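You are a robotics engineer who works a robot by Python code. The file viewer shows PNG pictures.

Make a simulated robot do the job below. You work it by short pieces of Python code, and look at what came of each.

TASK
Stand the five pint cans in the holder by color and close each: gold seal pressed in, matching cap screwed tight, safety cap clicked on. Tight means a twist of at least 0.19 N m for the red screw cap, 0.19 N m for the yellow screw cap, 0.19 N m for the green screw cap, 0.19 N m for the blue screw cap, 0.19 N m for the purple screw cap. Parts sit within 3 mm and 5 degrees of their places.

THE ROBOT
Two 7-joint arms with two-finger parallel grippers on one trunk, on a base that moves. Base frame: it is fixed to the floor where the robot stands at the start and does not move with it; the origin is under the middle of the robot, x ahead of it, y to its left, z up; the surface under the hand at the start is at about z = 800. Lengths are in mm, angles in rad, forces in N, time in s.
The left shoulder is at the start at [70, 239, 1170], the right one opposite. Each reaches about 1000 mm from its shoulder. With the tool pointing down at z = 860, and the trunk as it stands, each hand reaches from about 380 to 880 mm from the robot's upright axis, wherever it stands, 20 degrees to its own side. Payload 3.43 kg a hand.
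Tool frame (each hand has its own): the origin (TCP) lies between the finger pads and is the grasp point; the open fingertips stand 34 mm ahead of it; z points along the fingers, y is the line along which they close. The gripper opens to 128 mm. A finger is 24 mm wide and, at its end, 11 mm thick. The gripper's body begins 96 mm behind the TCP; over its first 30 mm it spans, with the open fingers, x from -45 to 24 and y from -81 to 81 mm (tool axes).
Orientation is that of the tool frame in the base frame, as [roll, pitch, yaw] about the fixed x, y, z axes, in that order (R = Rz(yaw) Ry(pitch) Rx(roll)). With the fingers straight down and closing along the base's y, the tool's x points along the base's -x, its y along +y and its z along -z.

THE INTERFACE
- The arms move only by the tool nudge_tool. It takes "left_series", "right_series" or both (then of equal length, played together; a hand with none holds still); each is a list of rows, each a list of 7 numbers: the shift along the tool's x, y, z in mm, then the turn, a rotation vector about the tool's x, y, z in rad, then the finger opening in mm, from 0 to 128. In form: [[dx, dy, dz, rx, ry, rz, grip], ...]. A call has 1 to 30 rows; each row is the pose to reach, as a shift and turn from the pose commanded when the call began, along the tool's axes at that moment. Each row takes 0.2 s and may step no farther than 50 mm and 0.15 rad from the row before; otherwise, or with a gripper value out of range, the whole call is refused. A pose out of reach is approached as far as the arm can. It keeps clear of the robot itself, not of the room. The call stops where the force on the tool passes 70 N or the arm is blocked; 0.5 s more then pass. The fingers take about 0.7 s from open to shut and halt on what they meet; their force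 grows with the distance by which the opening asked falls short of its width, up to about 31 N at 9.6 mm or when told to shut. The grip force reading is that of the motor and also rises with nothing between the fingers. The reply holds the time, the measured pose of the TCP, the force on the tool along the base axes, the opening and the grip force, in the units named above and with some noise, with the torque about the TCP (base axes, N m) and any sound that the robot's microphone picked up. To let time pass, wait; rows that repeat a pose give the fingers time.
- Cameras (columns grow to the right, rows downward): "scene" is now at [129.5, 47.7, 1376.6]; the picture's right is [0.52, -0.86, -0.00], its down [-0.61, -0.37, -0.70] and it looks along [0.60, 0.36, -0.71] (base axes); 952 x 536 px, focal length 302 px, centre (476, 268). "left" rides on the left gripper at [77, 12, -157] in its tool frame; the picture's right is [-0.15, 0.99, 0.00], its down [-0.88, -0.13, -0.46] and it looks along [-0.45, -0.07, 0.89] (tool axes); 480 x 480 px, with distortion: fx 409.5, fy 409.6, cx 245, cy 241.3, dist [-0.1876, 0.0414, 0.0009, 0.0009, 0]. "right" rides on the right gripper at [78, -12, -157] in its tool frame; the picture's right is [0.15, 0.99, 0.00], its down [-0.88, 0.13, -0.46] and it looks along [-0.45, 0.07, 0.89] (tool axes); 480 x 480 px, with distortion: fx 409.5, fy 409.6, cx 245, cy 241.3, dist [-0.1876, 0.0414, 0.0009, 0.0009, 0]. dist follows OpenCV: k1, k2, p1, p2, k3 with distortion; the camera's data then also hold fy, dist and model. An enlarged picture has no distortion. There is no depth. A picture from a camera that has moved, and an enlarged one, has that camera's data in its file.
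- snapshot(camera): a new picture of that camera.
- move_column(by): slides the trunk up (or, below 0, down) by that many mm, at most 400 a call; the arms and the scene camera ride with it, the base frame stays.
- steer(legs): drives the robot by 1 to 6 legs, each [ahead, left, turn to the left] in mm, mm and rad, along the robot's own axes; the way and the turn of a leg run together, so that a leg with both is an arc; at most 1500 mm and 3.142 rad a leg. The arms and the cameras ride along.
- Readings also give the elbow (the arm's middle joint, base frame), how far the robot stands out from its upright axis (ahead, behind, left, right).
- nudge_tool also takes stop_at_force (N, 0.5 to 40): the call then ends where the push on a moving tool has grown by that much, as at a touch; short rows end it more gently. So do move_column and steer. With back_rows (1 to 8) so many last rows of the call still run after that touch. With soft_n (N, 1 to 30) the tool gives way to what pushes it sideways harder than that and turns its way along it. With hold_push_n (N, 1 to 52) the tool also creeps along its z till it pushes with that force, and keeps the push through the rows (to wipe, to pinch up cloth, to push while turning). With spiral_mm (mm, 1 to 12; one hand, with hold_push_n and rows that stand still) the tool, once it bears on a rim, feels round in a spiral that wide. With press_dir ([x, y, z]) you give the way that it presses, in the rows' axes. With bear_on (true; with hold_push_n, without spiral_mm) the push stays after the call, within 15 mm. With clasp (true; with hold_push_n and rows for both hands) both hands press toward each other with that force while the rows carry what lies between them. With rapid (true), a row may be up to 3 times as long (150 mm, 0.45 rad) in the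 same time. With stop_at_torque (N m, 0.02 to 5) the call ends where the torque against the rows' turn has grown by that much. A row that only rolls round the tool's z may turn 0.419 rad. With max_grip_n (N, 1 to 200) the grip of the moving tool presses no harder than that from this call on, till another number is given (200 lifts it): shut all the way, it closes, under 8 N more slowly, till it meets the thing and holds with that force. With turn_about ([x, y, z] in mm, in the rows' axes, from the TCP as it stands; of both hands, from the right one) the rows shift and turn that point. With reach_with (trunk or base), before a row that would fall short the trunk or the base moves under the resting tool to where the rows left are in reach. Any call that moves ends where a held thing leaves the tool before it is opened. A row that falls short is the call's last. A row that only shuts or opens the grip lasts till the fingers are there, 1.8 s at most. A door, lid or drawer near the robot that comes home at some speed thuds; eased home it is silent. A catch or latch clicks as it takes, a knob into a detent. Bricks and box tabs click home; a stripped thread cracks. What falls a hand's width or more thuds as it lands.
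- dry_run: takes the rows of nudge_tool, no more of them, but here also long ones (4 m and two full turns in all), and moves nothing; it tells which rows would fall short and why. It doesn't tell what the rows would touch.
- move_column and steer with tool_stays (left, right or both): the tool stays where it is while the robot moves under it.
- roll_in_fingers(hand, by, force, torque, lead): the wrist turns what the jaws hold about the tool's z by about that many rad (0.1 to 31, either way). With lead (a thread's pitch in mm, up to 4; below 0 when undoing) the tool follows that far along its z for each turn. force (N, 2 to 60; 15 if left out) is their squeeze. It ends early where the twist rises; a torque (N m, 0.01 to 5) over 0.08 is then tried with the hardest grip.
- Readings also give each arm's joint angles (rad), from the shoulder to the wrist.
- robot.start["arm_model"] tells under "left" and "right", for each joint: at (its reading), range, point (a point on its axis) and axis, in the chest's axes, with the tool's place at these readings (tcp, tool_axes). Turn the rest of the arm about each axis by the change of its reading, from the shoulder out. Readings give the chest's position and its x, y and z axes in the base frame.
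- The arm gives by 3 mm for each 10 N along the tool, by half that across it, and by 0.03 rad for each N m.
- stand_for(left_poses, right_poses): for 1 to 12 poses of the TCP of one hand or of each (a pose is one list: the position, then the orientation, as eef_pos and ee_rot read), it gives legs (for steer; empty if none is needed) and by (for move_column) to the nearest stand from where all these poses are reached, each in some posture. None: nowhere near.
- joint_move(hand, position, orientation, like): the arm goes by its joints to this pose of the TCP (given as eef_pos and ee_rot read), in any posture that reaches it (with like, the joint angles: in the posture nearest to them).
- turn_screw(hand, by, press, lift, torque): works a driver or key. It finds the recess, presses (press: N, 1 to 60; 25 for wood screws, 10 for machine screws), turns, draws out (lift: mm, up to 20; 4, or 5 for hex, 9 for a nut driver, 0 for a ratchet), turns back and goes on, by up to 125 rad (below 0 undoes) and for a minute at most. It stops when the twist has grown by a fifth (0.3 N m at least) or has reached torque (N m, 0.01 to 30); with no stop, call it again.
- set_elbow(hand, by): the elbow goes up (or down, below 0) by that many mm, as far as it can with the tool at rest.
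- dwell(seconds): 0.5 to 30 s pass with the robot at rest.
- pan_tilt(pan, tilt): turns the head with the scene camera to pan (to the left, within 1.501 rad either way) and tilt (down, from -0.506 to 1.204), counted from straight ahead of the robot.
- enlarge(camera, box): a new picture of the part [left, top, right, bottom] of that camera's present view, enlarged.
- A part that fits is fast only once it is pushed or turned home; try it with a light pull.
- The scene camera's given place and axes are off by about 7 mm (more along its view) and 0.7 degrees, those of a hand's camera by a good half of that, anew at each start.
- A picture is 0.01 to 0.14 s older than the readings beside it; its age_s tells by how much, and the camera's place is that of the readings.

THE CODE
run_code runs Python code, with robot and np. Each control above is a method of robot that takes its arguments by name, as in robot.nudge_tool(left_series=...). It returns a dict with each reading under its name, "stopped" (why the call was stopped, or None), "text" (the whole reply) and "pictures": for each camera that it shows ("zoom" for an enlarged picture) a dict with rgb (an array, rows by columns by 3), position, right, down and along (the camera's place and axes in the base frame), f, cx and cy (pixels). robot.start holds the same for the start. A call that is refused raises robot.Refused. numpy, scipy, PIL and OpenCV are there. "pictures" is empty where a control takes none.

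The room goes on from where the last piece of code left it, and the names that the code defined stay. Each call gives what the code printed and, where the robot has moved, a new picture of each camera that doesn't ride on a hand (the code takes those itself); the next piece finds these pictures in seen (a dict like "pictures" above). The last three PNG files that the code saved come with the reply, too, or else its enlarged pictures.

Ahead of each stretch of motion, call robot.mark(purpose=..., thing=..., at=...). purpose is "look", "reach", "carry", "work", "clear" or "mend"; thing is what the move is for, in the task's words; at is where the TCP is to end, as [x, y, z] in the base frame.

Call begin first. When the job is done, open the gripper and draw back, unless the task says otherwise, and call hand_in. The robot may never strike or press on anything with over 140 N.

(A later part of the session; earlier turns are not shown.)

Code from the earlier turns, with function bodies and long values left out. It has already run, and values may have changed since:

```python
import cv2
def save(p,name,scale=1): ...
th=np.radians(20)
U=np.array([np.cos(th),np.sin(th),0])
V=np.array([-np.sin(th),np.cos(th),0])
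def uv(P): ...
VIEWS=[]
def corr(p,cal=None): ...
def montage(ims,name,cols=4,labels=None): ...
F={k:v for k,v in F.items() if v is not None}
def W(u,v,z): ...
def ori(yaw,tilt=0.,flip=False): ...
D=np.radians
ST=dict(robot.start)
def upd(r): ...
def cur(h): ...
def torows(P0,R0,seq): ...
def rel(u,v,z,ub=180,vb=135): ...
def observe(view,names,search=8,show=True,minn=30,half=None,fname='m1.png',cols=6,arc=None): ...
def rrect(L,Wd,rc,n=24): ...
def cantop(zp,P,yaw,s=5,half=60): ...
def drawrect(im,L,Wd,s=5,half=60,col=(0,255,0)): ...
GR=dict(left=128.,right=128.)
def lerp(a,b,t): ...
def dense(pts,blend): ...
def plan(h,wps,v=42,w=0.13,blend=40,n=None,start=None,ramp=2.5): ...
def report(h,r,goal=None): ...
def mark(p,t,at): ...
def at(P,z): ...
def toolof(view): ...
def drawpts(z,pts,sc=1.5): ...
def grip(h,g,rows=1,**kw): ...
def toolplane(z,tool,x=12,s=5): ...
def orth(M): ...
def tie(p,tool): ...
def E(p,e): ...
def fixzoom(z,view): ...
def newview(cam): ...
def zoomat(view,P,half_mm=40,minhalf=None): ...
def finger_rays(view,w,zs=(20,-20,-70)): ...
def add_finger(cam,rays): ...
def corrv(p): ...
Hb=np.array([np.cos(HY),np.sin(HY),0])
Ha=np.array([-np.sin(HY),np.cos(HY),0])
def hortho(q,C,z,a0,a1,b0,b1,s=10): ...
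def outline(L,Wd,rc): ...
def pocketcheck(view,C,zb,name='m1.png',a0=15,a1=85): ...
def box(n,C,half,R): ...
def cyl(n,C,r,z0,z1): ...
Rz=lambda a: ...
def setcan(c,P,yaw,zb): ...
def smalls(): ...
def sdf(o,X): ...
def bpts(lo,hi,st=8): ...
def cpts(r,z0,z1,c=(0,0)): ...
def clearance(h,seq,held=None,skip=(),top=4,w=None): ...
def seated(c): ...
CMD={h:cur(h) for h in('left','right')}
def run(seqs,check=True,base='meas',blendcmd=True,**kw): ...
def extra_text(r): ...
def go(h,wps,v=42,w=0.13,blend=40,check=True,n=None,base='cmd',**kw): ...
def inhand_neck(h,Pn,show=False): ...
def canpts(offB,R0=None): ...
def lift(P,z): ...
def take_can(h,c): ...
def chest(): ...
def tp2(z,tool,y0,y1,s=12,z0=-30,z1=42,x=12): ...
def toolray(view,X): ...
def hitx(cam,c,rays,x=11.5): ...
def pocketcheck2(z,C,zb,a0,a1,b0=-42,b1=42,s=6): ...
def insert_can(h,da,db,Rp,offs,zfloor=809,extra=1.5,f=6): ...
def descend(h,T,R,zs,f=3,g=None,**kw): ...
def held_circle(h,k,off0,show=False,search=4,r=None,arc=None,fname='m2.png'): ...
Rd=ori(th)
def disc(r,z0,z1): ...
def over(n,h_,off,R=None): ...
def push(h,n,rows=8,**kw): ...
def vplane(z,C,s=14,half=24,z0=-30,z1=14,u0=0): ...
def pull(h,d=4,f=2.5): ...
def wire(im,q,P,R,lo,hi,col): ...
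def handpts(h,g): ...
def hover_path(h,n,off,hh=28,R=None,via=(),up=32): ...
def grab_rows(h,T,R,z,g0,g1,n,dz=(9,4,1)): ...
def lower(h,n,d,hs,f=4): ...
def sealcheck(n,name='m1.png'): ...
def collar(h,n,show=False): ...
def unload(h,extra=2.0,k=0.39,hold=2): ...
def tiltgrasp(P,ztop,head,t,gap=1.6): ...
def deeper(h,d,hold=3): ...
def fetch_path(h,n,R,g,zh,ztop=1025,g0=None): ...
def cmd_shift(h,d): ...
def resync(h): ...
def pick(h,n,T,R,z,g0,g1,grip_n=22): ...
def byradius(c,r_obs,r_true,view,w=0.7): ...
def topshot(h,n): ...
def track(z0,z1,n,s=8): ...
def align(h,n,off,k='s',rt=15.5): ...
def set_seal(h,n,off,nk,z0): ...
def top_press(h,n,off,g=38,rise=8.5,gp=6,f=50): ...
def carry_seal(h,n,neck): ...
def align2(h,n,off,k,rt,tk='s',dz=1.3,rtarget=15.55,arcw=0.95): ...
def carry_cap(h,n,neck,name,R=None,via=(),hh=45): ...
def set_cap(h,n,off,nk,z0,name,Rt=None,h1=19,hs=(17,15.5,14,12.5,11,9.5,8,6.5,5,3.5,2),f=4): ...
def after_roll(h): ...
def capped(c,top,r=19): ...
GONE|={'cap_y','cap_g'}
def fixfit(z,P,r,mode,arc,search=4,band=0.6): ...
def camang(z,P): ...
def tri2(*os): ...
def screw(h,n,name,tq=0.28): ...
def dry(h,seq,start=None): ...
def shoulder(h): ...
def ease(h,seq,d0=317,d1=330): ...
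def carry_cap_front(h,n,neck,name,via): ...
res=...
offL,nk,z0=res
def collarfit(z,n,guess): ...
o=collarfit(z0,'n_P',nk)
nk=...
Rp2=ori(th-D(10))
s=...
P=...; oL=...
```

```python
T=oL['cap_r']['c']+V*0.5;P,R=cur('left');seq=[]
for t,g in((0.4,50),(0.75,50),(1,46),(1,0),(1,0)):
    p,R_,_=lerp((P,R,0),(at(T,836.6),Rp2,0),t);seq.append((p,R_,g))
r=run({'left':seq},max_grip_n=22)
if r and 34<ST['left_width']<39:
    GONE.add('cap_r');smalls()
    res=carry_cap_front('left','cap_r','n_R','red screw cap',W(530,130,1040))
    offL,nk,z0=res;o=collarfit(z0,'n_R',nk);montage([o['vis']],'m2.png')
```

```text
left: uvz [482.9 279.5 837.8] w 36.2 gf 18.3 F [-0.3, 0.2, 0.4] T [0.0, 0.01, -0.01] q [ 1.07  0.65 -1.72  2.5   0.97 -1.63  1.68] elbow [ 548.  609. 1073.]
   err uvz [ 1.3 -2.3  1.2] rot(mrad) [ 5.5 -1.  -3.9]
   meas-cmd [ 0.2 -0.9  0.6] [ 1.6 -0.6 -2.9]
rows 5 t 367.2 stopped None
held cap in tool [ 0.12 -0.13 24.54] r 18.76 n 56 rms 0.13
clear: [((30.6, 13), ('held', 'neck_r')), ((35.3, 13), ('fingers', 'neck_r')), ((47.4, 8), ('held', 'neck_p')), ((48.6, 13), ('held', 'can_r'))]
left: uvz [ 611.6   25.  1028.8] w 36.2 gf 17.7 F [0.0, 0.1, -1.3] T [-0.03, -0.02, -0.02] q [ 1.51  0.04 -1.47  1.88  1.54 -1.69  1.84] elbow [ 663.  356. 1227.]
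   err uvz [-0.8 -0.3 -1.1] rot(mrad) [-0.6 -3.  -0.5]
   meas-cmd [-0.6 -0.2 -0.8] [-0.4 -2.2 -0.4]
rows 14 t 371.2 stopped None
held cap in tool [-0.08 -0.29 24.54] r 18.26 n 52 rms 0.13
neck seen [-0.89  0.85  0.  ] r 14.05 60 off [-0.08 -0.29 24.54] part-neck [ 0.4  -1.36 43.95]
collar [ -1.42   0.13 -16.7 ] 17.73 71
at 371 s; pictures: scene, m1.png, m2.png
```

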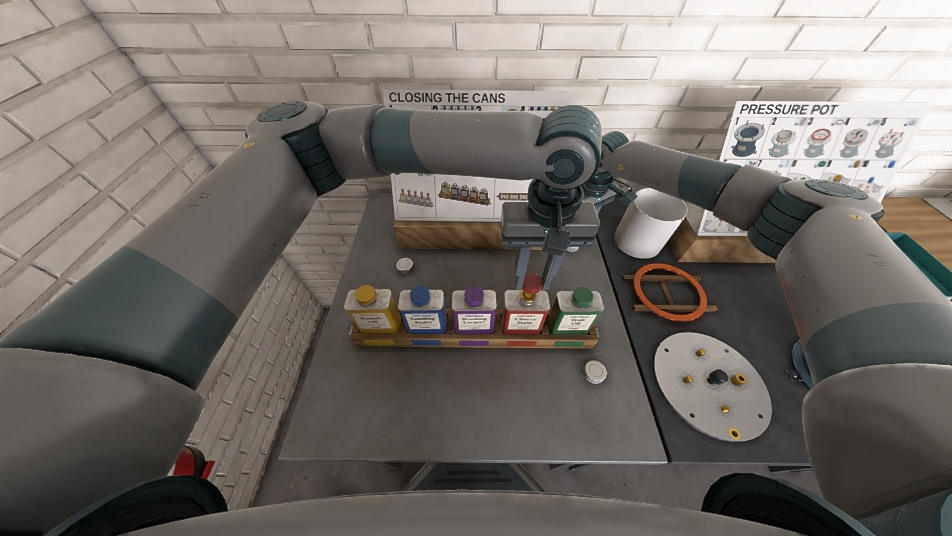

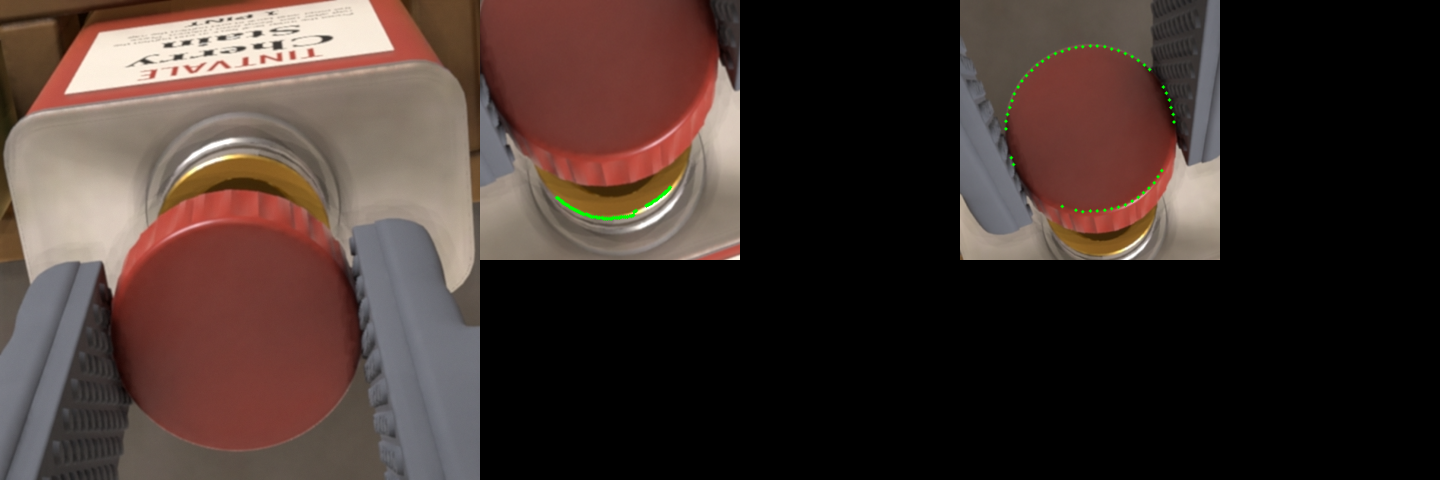

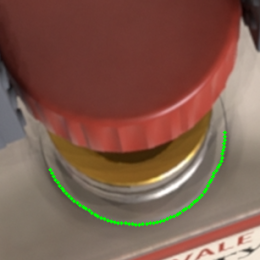

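```python
nk=at(0.4*nk+0.6*o['cf'],nk[2]);offL[1]=0
hp=set_cap('left','n_R',offL,nk,z0,'red screw cap')
if hp is not None and hp<11.5: r=screw('left','n_R','red screw cap');capped('r',3.5)
vL=newview('left');z=zoomat(vL,F['n_R'],42);ims=sealcheck('n_R')+sealcheck('n_P')[1:];montage(ims+[z['rgb']],'m1.png',4)
```

```text
left: uvz [ 612.1   25.  1004. ] w 36.2 gf 17.9 F [-0.1, -0.2, -0.2] T [0.0, -0.03, -0.01] q [ 1.48  0.04 -1.5   1.89  1.49 -1.66  1.84] elbow [ 665.  364. 1212.]
   err uvz [ 1.1 -0.7  0.1] rot(mrad) [-0.6 -3.  -0.5]
   meas-cmd [ 0.4 -0.7 -0.5] [-0.8 -4.2 -0.7]
rows 5 t 372.6 stopped None
track [ 1.23 -1.51  0.  ] 0.93
part-neck [-0.1   0.83 19.15]
left: uvz [613.   24.2 993.5] w 36.2 gf 18.1 F [-0.5, 1.2, 0.1] T [0.06, -0.03, -0.03] q [ 1.46  0.04 -1.51  1.88  1.48 -1.66  1.84] elbow [ 664.  357. 1207.]
   err uvz [0.9 0.  6.6] rot(mrad) [ 1.2 -0.   0. ]
   meas-cmd [ 1.1 -0.6 -0. ] [ 0.3 -3.5 -0.6]
rows 11 t 375.0 stopped stopped in row 10 (left hand): the force on the tool changed by as much as was asked; the commanded pose now lies on the row's line, as far along as the tool got
height over lip 8.6
left: uvz [611.3  24.7 989.2] w 55.3 gf 0.1 F [-0.3, 0.2, -0.6] T [-0.02, -0.01, -0.01] q [ 1.41  0.04 -1.48  1.88  1.45 -1.7  -0.53] elbow [ 661.  358. 1188.]
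410.8
   >> fingers rolled: 9.285
   >> strokes: 5
   >> stopped: the twist at the wrist rose to the torque asked for
moved [-1.73  0.52 -4.3 ] turn [0.01 0.   2.35]
at 411 s; pictures: scene, m1.png
```

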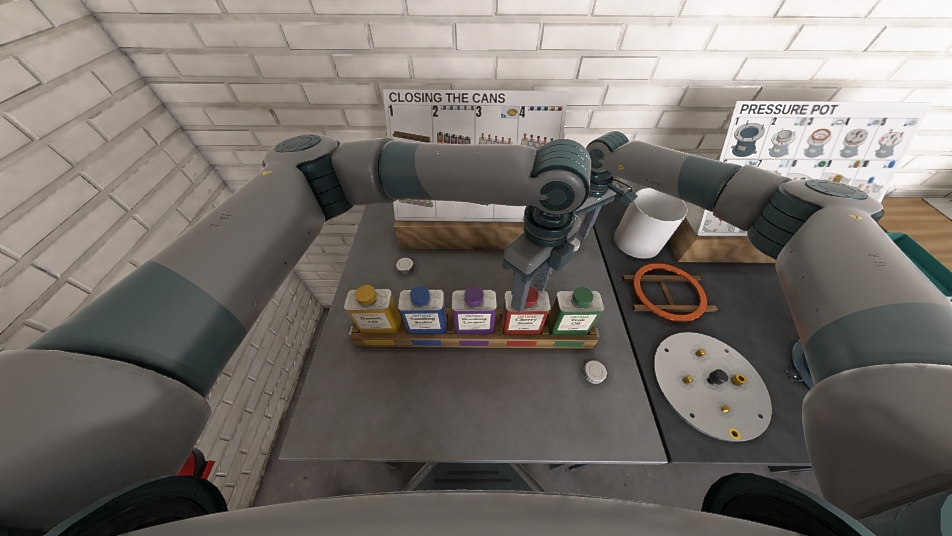

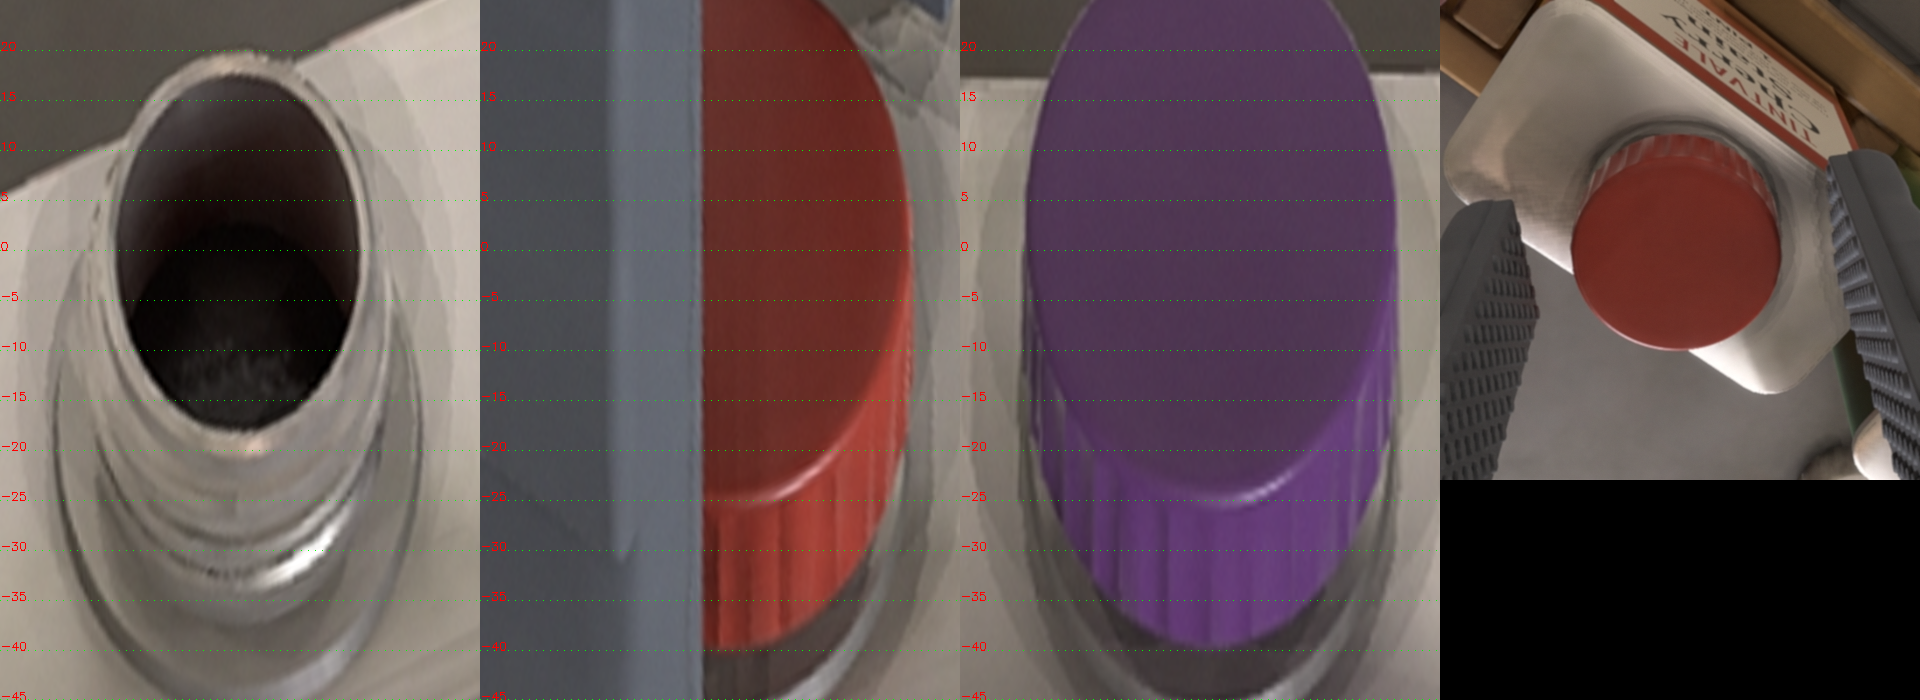

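```python
P=CMD['left'][0]
sl=plan('left',[(at(P,1015),None),(at(F['w_l'],1000)-U*20,Rd,56),lift(F['w_l'],860)],blend=[15,60],w=0.145,start=CMD['left'])
vR=newview('right');oR=observe(vR,['w_3'],minn=100,show=False);Pr,Rr=cur('right');R3=ori(th+D(24));T=oR['w_3']['c']
seq=[lerp((Pr,Rr,56),(at(T,838.5),R3,53),t) for t in(0.25,0.55,0.85,1)]+[(at(T,838.5),R3,0)]*3
clearance('right',seq[:4],skip=('table','w_3'))
M=CMD['right'][1]*Rr.inv();sr=[(CMD['right'][0]+(p-Pr),M*R_,g) for p,R_,g in [(Pr,Rr,56)]*(len(sl)-len(seq))+seq]
if clearance('left',sl,skip=('table','w_l'))>6:
    mark('reach','safety cap',at(F['w_l'],839))
    r=run({'left':sl,'right':sr},base='cmd',max_grip_n=22)
    vL=newview('left');oL=observe(vL,['w_l'],minn=100,show=False);P,R=cur('left');print('cap - tool',uv(oL['w_l']['c']-P))
    P,R=cur('right');offR,o,z=held_circle('right','w',R.inv().apply(F['w_3']-P))
    vS=newview('scene');ims=[vplane(zoomat(vS,F[n]-[0,0,8],32),F[n],z0=-55,z1=-10,s=8) for n in('n_Y','n_B','n_P','n_R','n_G')];montage(ims,'m1.png',5)
```

```text
w_3 135 [ 0.5 -0.2] 13.5 72 | 
clear: [((13.0, 2), ('body', 'board')), ((14.9, 3), ('fingers', 'block')), ((19.6, 3), ('fingers', 'board')), ((41.5, 3), ('body', 'block'))]
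clear: [((8.2, 0), ('fingers', 'neck_r')), ((12.5, 6), ('fingers', 'neck_p')), ((20.5, 0), ('fingers', 'can_r')), ((31.6, 0), ('fingers', 'can_g'))]
left: uvz [801.3 315.9 858. ] w 55.3 gf 0.0 F [-0.5, 0.5, 0.6] T [-0.02, -0.01, -0.02] q [ 1.2   0.58 -1.4   1.6   1.25 -1.53  0.99] elbow [ 590.  581. 1120.]
   err uvz [-0.2 -0.1 -2. ] rot(mrad) [-2.6  1.  -1.5]
   meas-cmd [-0.1 -0.  -1. ] [-1.3  0.5 -0.7]
right: uvz [ 881.8 -145.7  838.6] w 42.7 gf 21.1 F [0.1, -0.8, 0.8] T [0.0, -0.02, 0.0] q [ 1.3   0.6  -1.56  1.23 -1.74  1.36 -2.91] elbow [ 596. -322. 1153.]
   err uvz [ 0.3  2.1 -1. ] rot(mrad) [ 0.2 -0.3  1.6]
   meas-cmd [ 0.2  1.4 -0.7] [ 0.1 -0.2  1.1]
rows 22 t 416.1 stopped None
w_l 136 [-1.7 -0.2] 13.52 72 | 
cap - tool [ -1.43   0.53 -39.51]
held w in tool [ 0.24  0.08 20.11] r 13.43 n 72 rms 0.1
at 416 s; pictures: scene, m1.png
```

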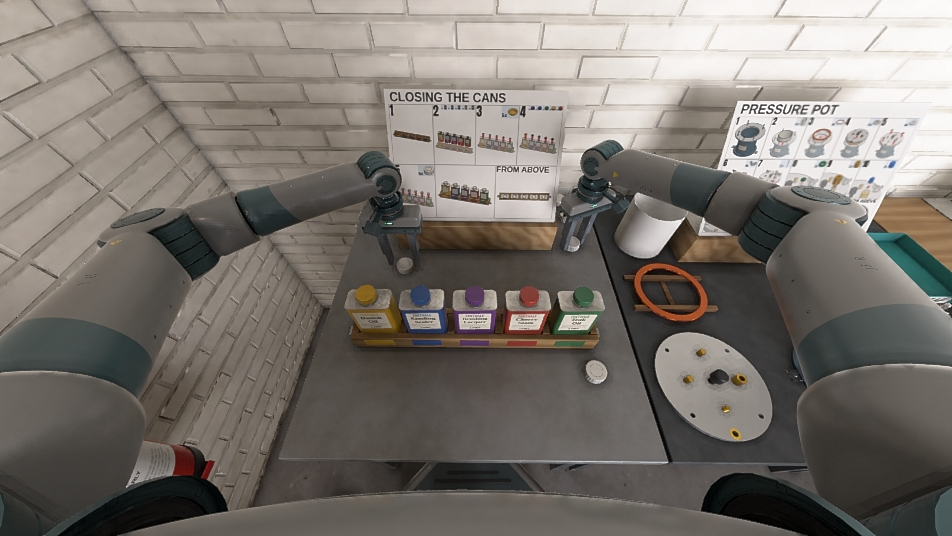

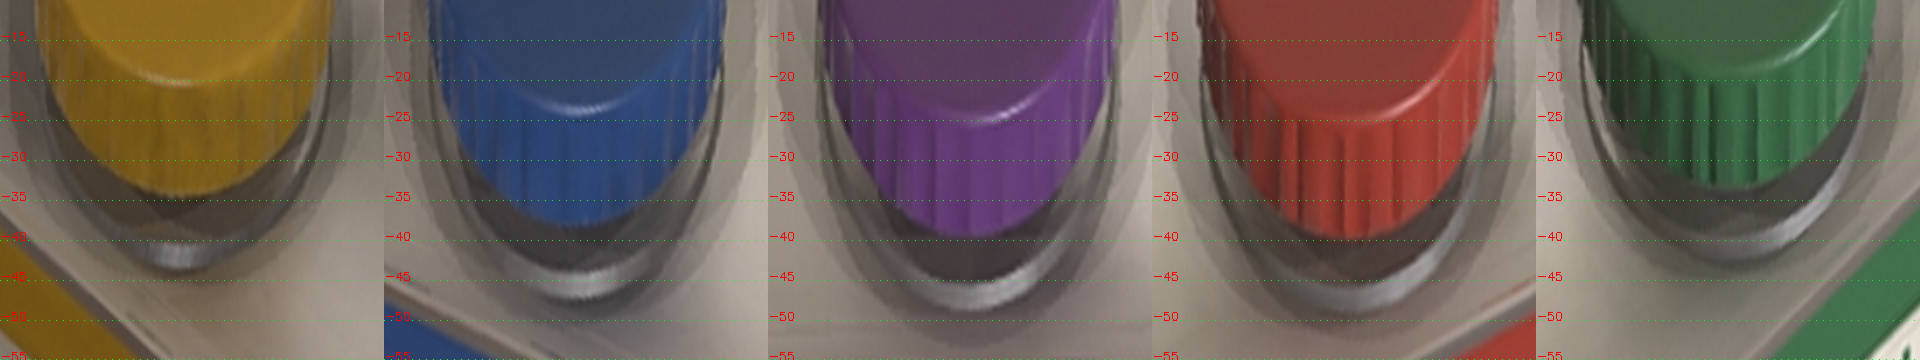

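```python
GONE.add('w_3');smalls()
r=pick('left','w_l',oL['w_l']['c'],Rd,838.5,56,53)
P,R=cur('left');offL,o,z=held_circle('left','w',R.inv().apply(F['w_l']-P))
HW=52
def wdisc(off): return disc(22,off[2],off[2]+19)
T=over('n_Y',HW,offL);P=CMD['left'][0]
sl=plan('left',[lift(P,P[2]+70),(W(730,330,1055),Rd),(T+[0,0,22],Rd),(T,Rd)],blend=[35,60,11],start=CMD['left'])
T=over('n_G',HW,offR);P=CMD['right'][0]
sr=plan('right',[lift(P,P[2]+40),(at(P,960)-U*35-V*8,None),(W(720,-110,1058),Rd),(T+[0,0,22],Rd),(T,Rd)],blend=[15,40,60,11],start=CMD['right'])
if clearance('left',sl,wdisc(offL),w=43,skip=('table',))>8 and clearance('right',sr,wdisc(offR),w=43,skip=('table',))>8:
    mark('carry','safety caps',over('n_G',8,offR))
    r=run({'left':sl,'right':sr},base='cmd')
def align3(h,n,off):
    off2,o1,z=held_circle(h,'w',off);v=VIEWS[-1];P,R=cur(h)
    off2=R.inv().apply(byradius(o1['c'],o1['r'],13.49,v,0.7)-P)
    z0=topshot(h,n);a=camang(z0,F[n])
    oc=fixfit(z0,F[n]-[0,0,16.7],18.2,'edge',(a-1.3,a+1.3),search=2.4,band=0.5)
    print('collar',uv(oc['cf']-F[n]),round(oc['r'],2),oc['n'],'off',off2,'part-neck',uv(P+R.apply(off2)-at(oc['cf'],F[n][2])))
    return off2,at(oc['cf'],F[n][2]),z0,oc
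aR=align3('right','n_G',offR);aL=align3('left','n_Y',offL)
montage([aL[2]['rgb'],aR[2]['rgb'],aL[3]['vis'],aR[3]['vis']],'m1.png',2)
```

```text
left: uvz [801.  314.8 839.5] w 42.6 gf 18.9 F [0.1, -0.3, -0.1] T [0.03, -0.02, 0.03] q [ 1.17  0.57 -1.41  1.58  1.23 -1.51  0.99] elbow [ 585.  576. 1108.]
   err uvz [ 1.1 -1.6  1. ] rot(mrad) [-0.6  1.  -1.5]
   meas-cmd [ 0.7 -1.1  0. ] [-1.3  1.  -1.5]
rows 5 t 418.3 stopped None
held w in tool [ 0.2  -0.08 21.01] r 13.57 n 72 rms 0.13
clear: [((29.5, 10), ('held', 'neck_y')), ((35.6, 10), ('fingers', 'neck_y')), ((46.7, 0), ('held', 'block')), ((50.6, 10), ('held', 'can_y'))]
clear: [((11.5, 0), ('body', 'board')), ((18.0, 0), ('fingers', 'block')), ((22.0, 0), ('fingers', 'board')), ((29.5, 12), ('held', 'neck_g'))]
left: uvz [ 614.5  336.9 1034.7] w 42.6 gf 18.6 F [-0.4, -0.7, 0.2] T [-0.03, 0.0, -0.04] q [ 1.43  0.82 -1.32  2.32  1.59 -1.74  1.48] elbow [ 550.  667. 1215.]
   err uvz [-0.9 -0.7  1.4] rot(mrad) [-2.6  1.  -1.5]
   meas-cmd [-0.7 -0.5  1. ] [-1.9  0.8 -1.1]
right: uvz [ 609.2  -79.9 1031.1] w 42.7 gf 21.0 F [0.6, -0.1, 0.2] T [0.0, 0.01, -0.04] q [ 1.54  0.87 -1.48  2.34 -1.54  1.64 -1.67] elbow [ 539. -408. 1246.]
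   err uvz [-0.8 -1.3 -1.3] rot(mrad) [ 2.6 -0.  -2.5]
   meas-cmd [-0.6 -1.  -1. ] [ 1.9 -0.  -1.9]
rows 13 t 422.3 stopped None
held w in tool [ 0.24  0.19 20.11] r 13.45 n 72 rms 0.1
collar [  0.75  -1.49 -16.7 ] 17.97 59 off [ 0.05  0.22 20.5 ] part-neck [-1.38  0.4  50.29]
held w in tool [ 0.22  0.04 21.01] r 13.58 n 66 rms 0.1
collar [  0.28   1.07 -16.7 ] 18.12 54 off [ 0.55  0.1  20.24] part-neck [-1.52 -1.61 54.15]
at 422 s; pictures: scene, m1.png
```

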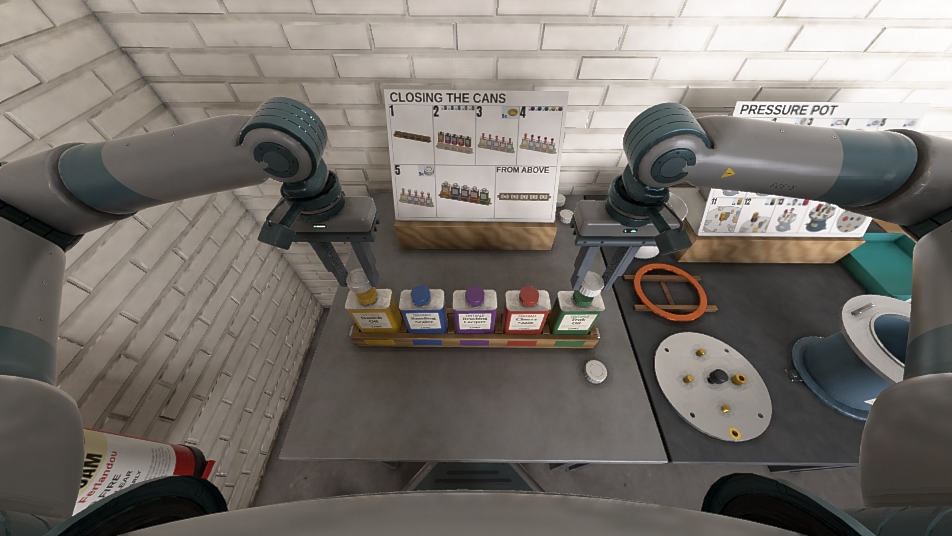

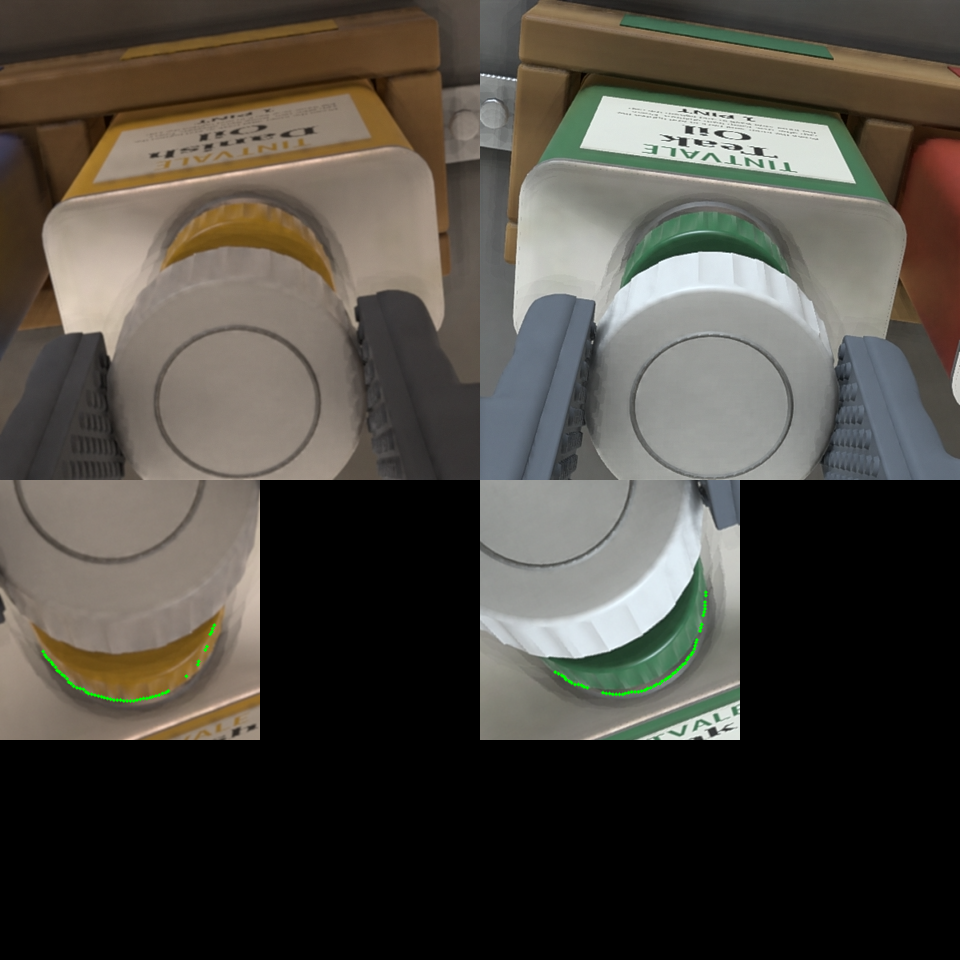

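```python
def cantop_fit(z,n,s=10):
    q=corr(z);C=F[n];im=hortho(q,C,C[2]-18.3,-50,50,-30,0,s).astype(np.float32);g=cv2.GaussianBlur(im.mean(2),(0,0),1.0)
    sat=cv2.GaussianBlur(im.max(2)-im.min(2),(0,0),1.0)
    A=50-np.arange(g.shape[0])/s;B=-30+np.arange(g.shape[1])/s
    # ends
    cols=(B>-14)&(B<-7);pr=np.gradient(g[:,cols].mean(1));m1=(A>40)&(A<46);m2=(A<-40)&(A>-46)
    a1=A[m1][pr[m1].argmax()];a2=A[m2][pr[m2].argmin()]
    bs=[]
    for lo,hi in((22,33),(-33,-22)):
        rows=(A>lo)&(A<hi);pr=np.gradient(sat[rows].mean(0));m=(B>-27.5)&(B<-20);bs.append(B[m][pr[m].argmin()])
    print('ends',round(a1,1),round(a2,1),'len',round(a1-a2,1),'mid',round((a1+a2)/2,1),'front',np.round(bs,1))
    return (a1+a2)/2,np.mean(bs),np.clip(im,0,255).astype(np.uint8)
def capedge(z0,n):
    a=camang(z0,F[n]);oc=fixfit(z0,F[n]-[0,0,10.6],18.4,'edge',(a-1.0,a+1.0),search=2.0,band=0.5);print('cap edge',uv(oc['cf']-F[n]),round(oc['r'],2),oc['n']);return oc
ims=[]
for a_,n in((aL,'n_Y'),(aR,'n_G')):
    oc=capedge(a_[2],n);m,b,im=cantop_fit(a_[2],n);ims+=[oc['vis'],im]
m,b,im=cantop_fit(z0,'n_R');print('reference red: neck',uv(nk-F['n_R']))
montage(ims,'m1.png',4)
```

```text
cap edge [ -1.29   0.53 -10.6 ] 19.17 71
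ends 43.5 -43.2 len 86.7 mid 0.1 front [-25.8 -24.2]
cap edge [ -0.63  -1.84 -10.6 ] 16.77 65
ends 41.1 -44.8 len 85.9 mid -1.8 front [-24.1 -22.8]
ends 43.6 -43.0 len 86.6 mid 0.3 front [-24.8 -24.7]
reference red: neck [-1.21  0.42  0.  ]
at 422 s; pictures: m1.png
```

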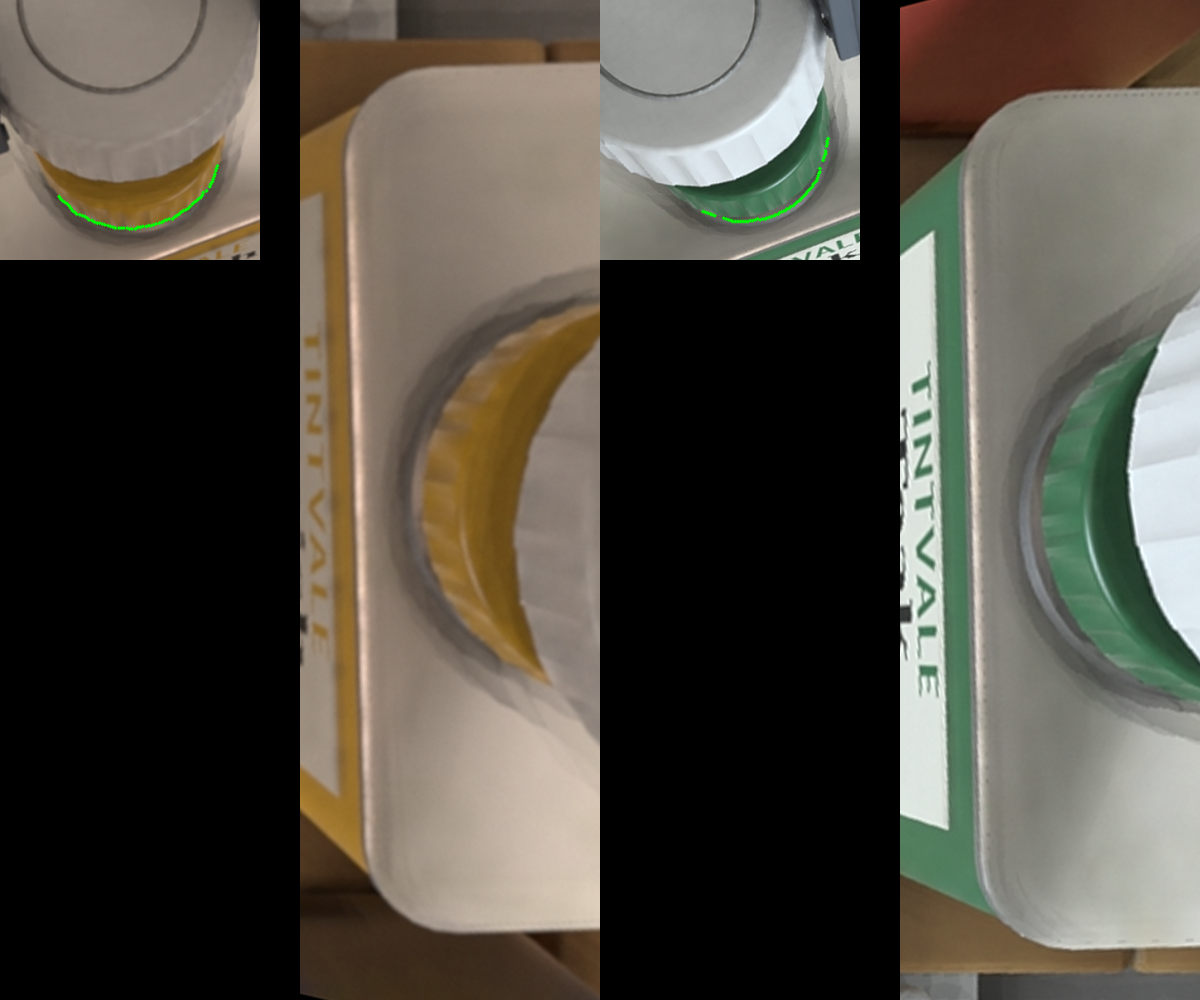

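```python
from PIL import Image
for c in ['scene','left','right']:
    p=robot.snapshot(camera=c)['pictures'][c]
    Image.fromarray(p['rgb']).save(c+'_now.png')
print(uv(cur('left')[0]),uv(cur('right')[0]),GR)
```

```text
[ 614.47  336.85 1034.7 ] [ 609.22  -79.88 1031.1 ] {'left': np.float64(0.0), 'right': np.float64(0.0)}
at 422 s; pictures: scene_now.png, left_now.png, right_now.png
```

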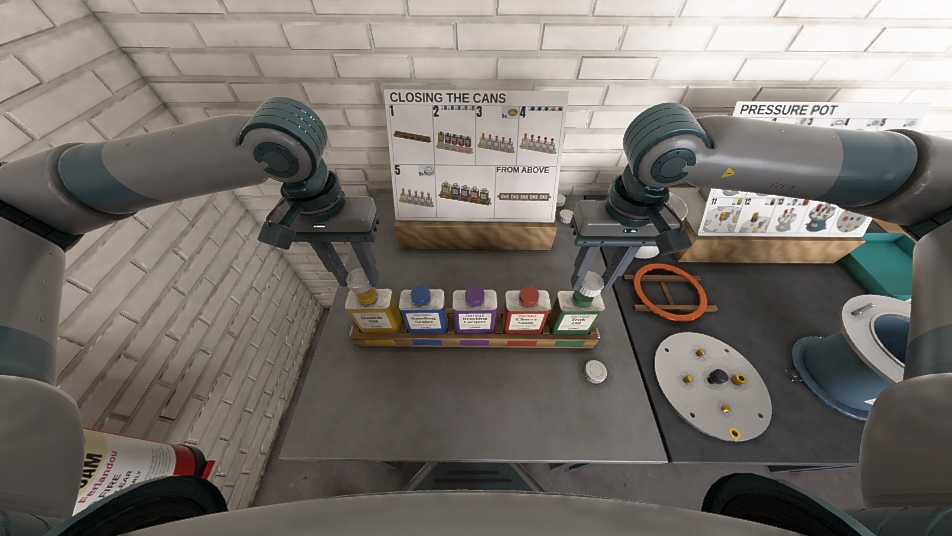

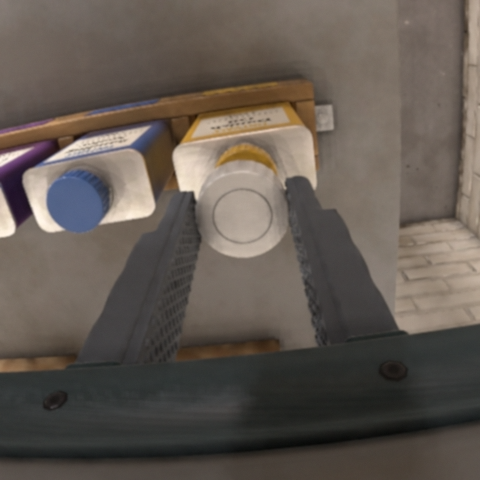

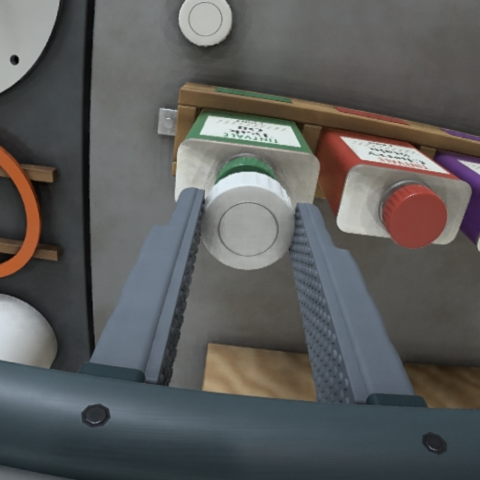

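```python
NK={}
ims=[]
for h,n,a in (('left','n_Y',aL),('right','n_G',aR)):
    z0=topshot(h,n);oc=capedge(z0,n);mid,fr,im=cantop_fit(z0,n)
    print(h,'cap-edge',uv(oc['cf']-F[n]),'cantop u',round(fr+23.55,2),'v',round(mid,2))
    P,R=cur(h);print('  part-F',uv(P+R.apply(a[0])-F[n]))
    NK[n]=(z0,oc,mid,fr);ims.append(oc['vis'])
montage(ims,'m1.png',2)
v=newview('scene')
zs=[zoomat(v,F[n]+[0,0,25],70) for n in ('n_Y','n_G')]
montage([z['rgb'] for z in zs],'m2.png',2)
print(Ha,Hb,U,V)
```

```text
cap edge [ -1.3    0.52 -10.6 ] 19.18 72
ends 43.5 -43.2 len 86.7 mid 0.1 front [-25.8 -24.2]
left cap-edge [ -1.3    0.52 -10.6 ] cantop u -1.45 v 0.15
  part-F [-1.24 -0.54 54.15]
cap edge [ -0.63  -1.84 -10.6 ] 16.8 65
ends 41.1 -44.8 len 85.9 mid -1.8 front [-24.1 -22.8]
right cap-edge [ -0.63  -1.84 -10.6 ] cantop u 0.1 v -1.85
  part-F [-0.63 -1.1  50.29]
[-0.33  0.94  0.  ] [0.94 0.33 0.  ] [0.94 0.34 0.  ] [-0.34  0.94  0.  ]
at 422 s; pictures: m1.png, m2.png
```

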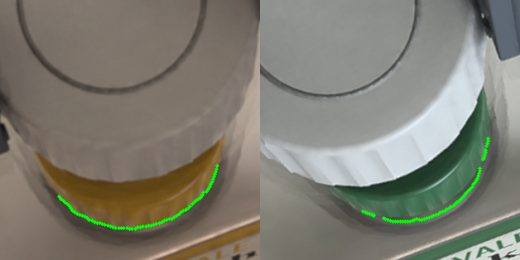

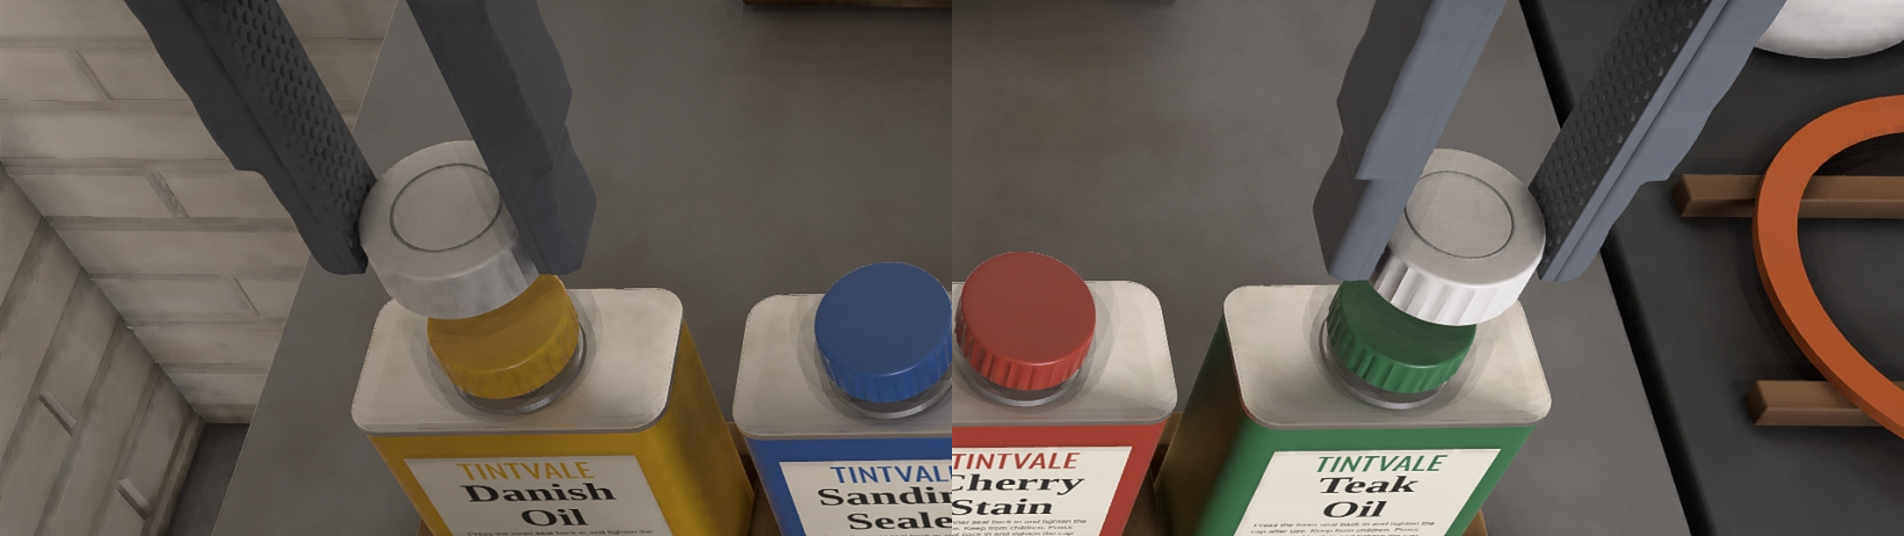

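```python
nkY=F['n_Y']-1.35*U+0.3*V
hh=set_cap('left','n_Y',aL[0],nkY,NK['n_Y'][0],'safety cap for the yellow can',h1=28,hs=(26,24.5,23,21.5,20,18.5,17,15.5,14,12.5,11,9.5,8,6.5,5),f=4)
v=newview('scene');z=zoomat(v,F['n_Y']+[0,0,5],50);save(z,'m2.png')
p=newview('left');z=zoomat(p,F['n_Y']+[0,0,0],50);save(z,'m1.png')
```

```text
left: uvz [ 615.4  337.6 1007.2] w 42.6 gf 18.3 F [0.1, -0.4, 0.0] T [0.01, 0.02, -0.01] q [ 1.38  0.82 -1.35  2.31  1.52 -1.71  1.47] elbow [ 545.  666. 1198.]
   err uvz [ 1.  -0.1 -1.3] rot(mrad) [-2.6  1.  -1.5]
   meas-cmd [ 0.3 -0.5 -0.2] [-3.6  1.4 -2.1]
rows 5 t 423.7 stopped None
track [-0.13 -0.12 -0.  ] 0.93
part-neck [ 1.14  0.02 26.65]
left: uvz [615.6 338.3 989.4] w 42.6 gf 19.0 F [-1.2, 0.5, -0.2] T [-0.05, 0.0, -0.01] q [ 1.34  0.83 -1.37  2.31  1.48 -1.7   1.46] elbow [ 542.  669. 1190.]
   err uvz [1.4 0.8 3.9] rot(mrad) [ 0.  2. -0.]
   meas-cmd [1.4 0.2 0. ] [-3.   2.8 -1.7]
rows 14 t 426.9 stopped stopped in row 14 (left hand): the force on the tool changed by as much as was asked; the commanded pose now lies on the row's line, as far along as the tool got
height over lip 8.9
at 427 s; pictures: scene, m2.png, m1.png
```

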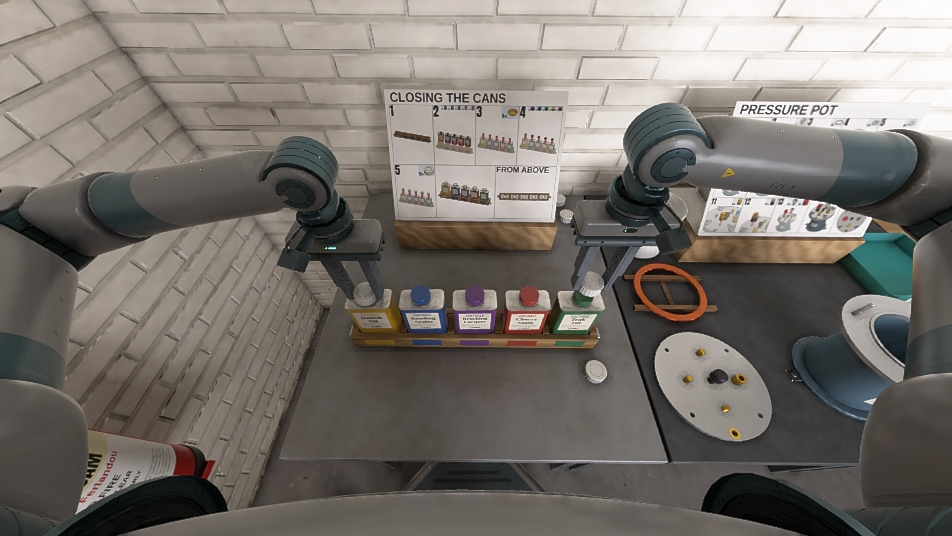

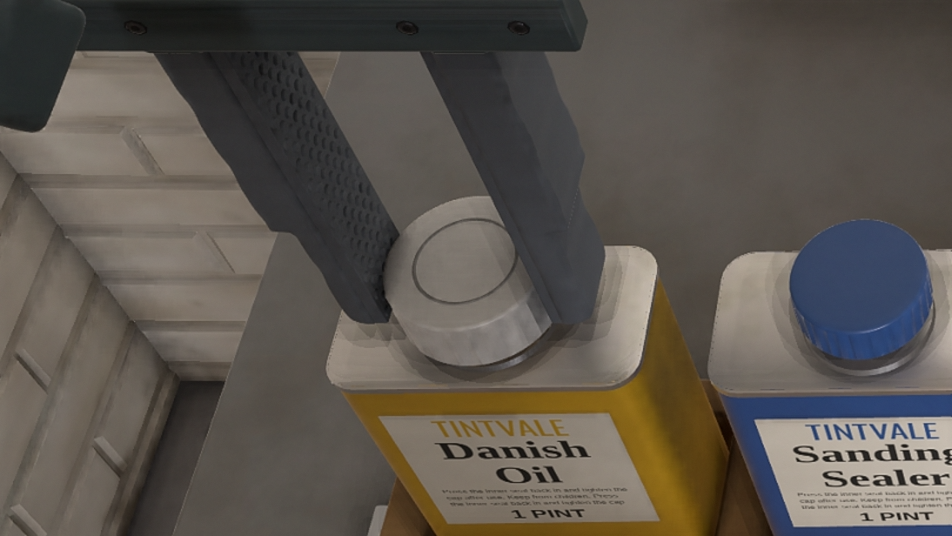

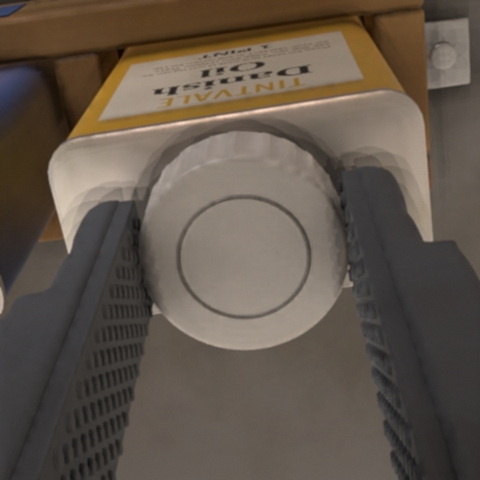

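```python
mark('work','safety cap for the yellow can',over('n_Y',5,aL[0]))
r=push('left',45,10,max_grip_n=200)
P,R=cur('left');print('top over lip',(P+R.apply(aL[0])-F['n_Y'])[2]);print(r['text'])
v=newview('scene');z=zoomat(v,F['n_Y']+[0,0,5],50);save(z,'m2.png')
p=newview('left');z=zoomat(p,F['n_Y']+[0,0,0],50);save(z,'m1.png')
```

```text
left: uvz [614.5 337.8 981.3] w 42.8 gf 31.1 F [-4.3, 3.2, 38.3] T [0.11, 0.14, 0.0] q [ 1.32  0.82 -1.38  2.31  1.44 -1.69  1.46] elbow [ 542.  668. 1183.]
moved [-1.15 -0.54 -8.1 ] t 429.3 stopped None
   >> heard: snap
top over lip 0.7498829072202398
time_s: 429.3
left_eef_pos: [461.9, 527.6, 981.3]
left_ee_rot: [3.137, 0.011, -2.792]
left_contact_force: [-4.3, 3.2, 38.3]
left_mean force: [-3.29, 2.37, 31.81]
left_ft_torque: [0.11, 0.14, 0.0]
left_width: 42.8
left_grip_force: 31.1
left_joint angles: [1.323, 0.822, -1.377, 2.311, 1.44, -1.691, 1.459]
left_elbow: [281.1, 812.8, 1183.3]
right_eef_pos: [599.5, 132.6, 1031.5]
right_ee_rot: [3.139, 0.002, -2.795]
right_contact_force: [0.3, 0.8, -0.2]
right_mean force: [-0.11, -0.17, -0.1]
right_ft_torque: [-0.01, 0.01, -0.04]
right_width: 42.7
right_grip_force: 20.4
right_joint angles: [1.541, 0.867, -1.478, 2.332, -1.538, 1.634, -1.672]
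right_elbow: [649.0, -202.0, 1244.5]
left joints allow a turn about the tool's z of: [4.363, -1.571]
trunk travel left (down, up): [-732.0, 208.0]
robot x, y, heading: [112.9, 181.8, 0.358]
stands out: [493.0, 299.0, 606.0, 618.0]
chest position: [112.4, 182.6, 1252.4]
chest axes: [[0.9387, 0.3449, -0.0009], [-0.3449, 0.9387, 0.0006], [0.001, -0.0003, 1.0]]
head pan, tilt: [-0.002, 0.899]
heard: snap
at 429 s; pictures: scene, m2.png, m1.png
```

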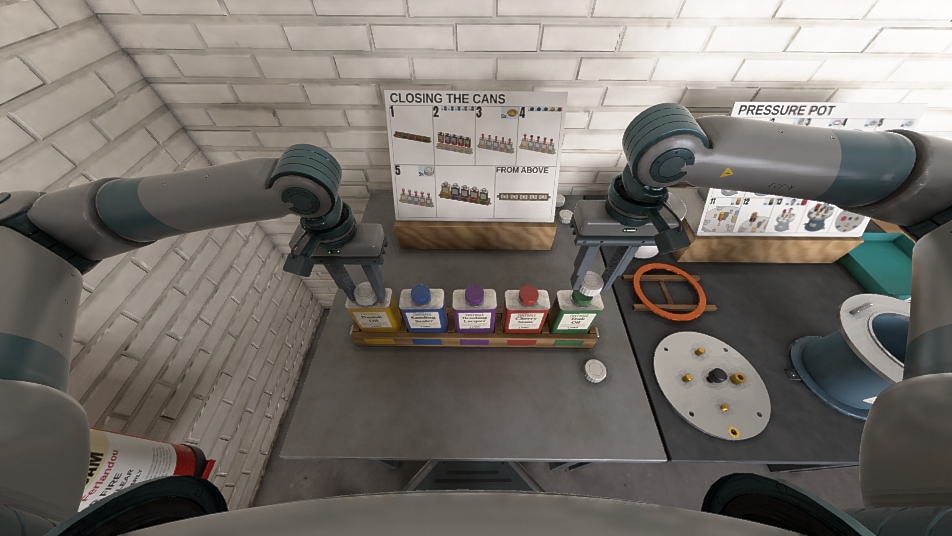

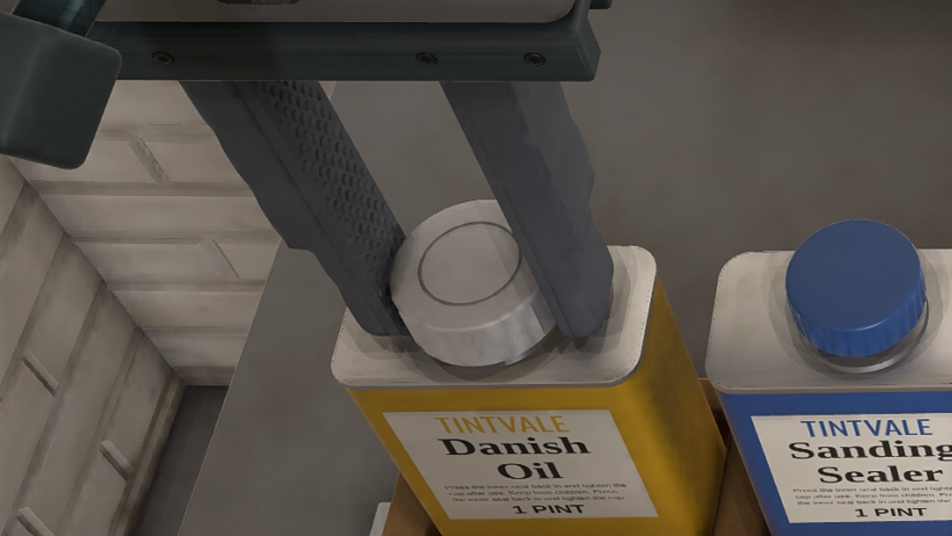

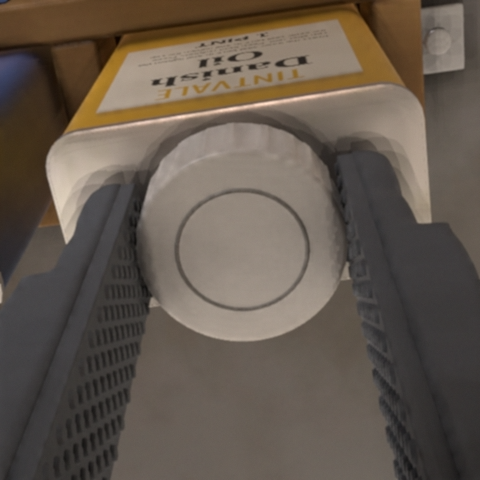

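```python
r=unload('left',2.2)
P,R=cur('left');print('top over lip (if no slip)',(P+R.apply(aL[0])-F['n_Y'])[2])
off2,o1,z=held_circle('left','w',aL[0]);v=VIEWS[-1];P,R=cur('left')
o=byradius(o1['c'],o1['r'],13.49,v,1.0);print('by radius',R.inv().apply(o-P),uv(o-F['n_Y']))
v=newview('scene');z=zoomat(v,F['n_Y']+[0,0,5],50);save(z,'m2.png')
```

```text
left: uvz [614.8 338.  981.6] w 42.4 gf 30.6 F [0.8, 0.7, -3.5] T [0.09, -0.11, -0.04] q [ 1.33  0.82 -1.37  2.32  1.45 -1.7   1.47] elbow [ 543.  667. 1182.]
moved [0.29 0.21 0.3 ] mean [0.65, 0.29, -2.27]
top over lip (if no slip) 1.0511586100107024
held w in tool [-2.34 -0.41 20.25] r 14.09 n 65 rms 0.11
by radius [ 0.93  0.13 12.84] [-1.21  0.72  8.44]
at 430 s; pictures: scene, m2.png
```

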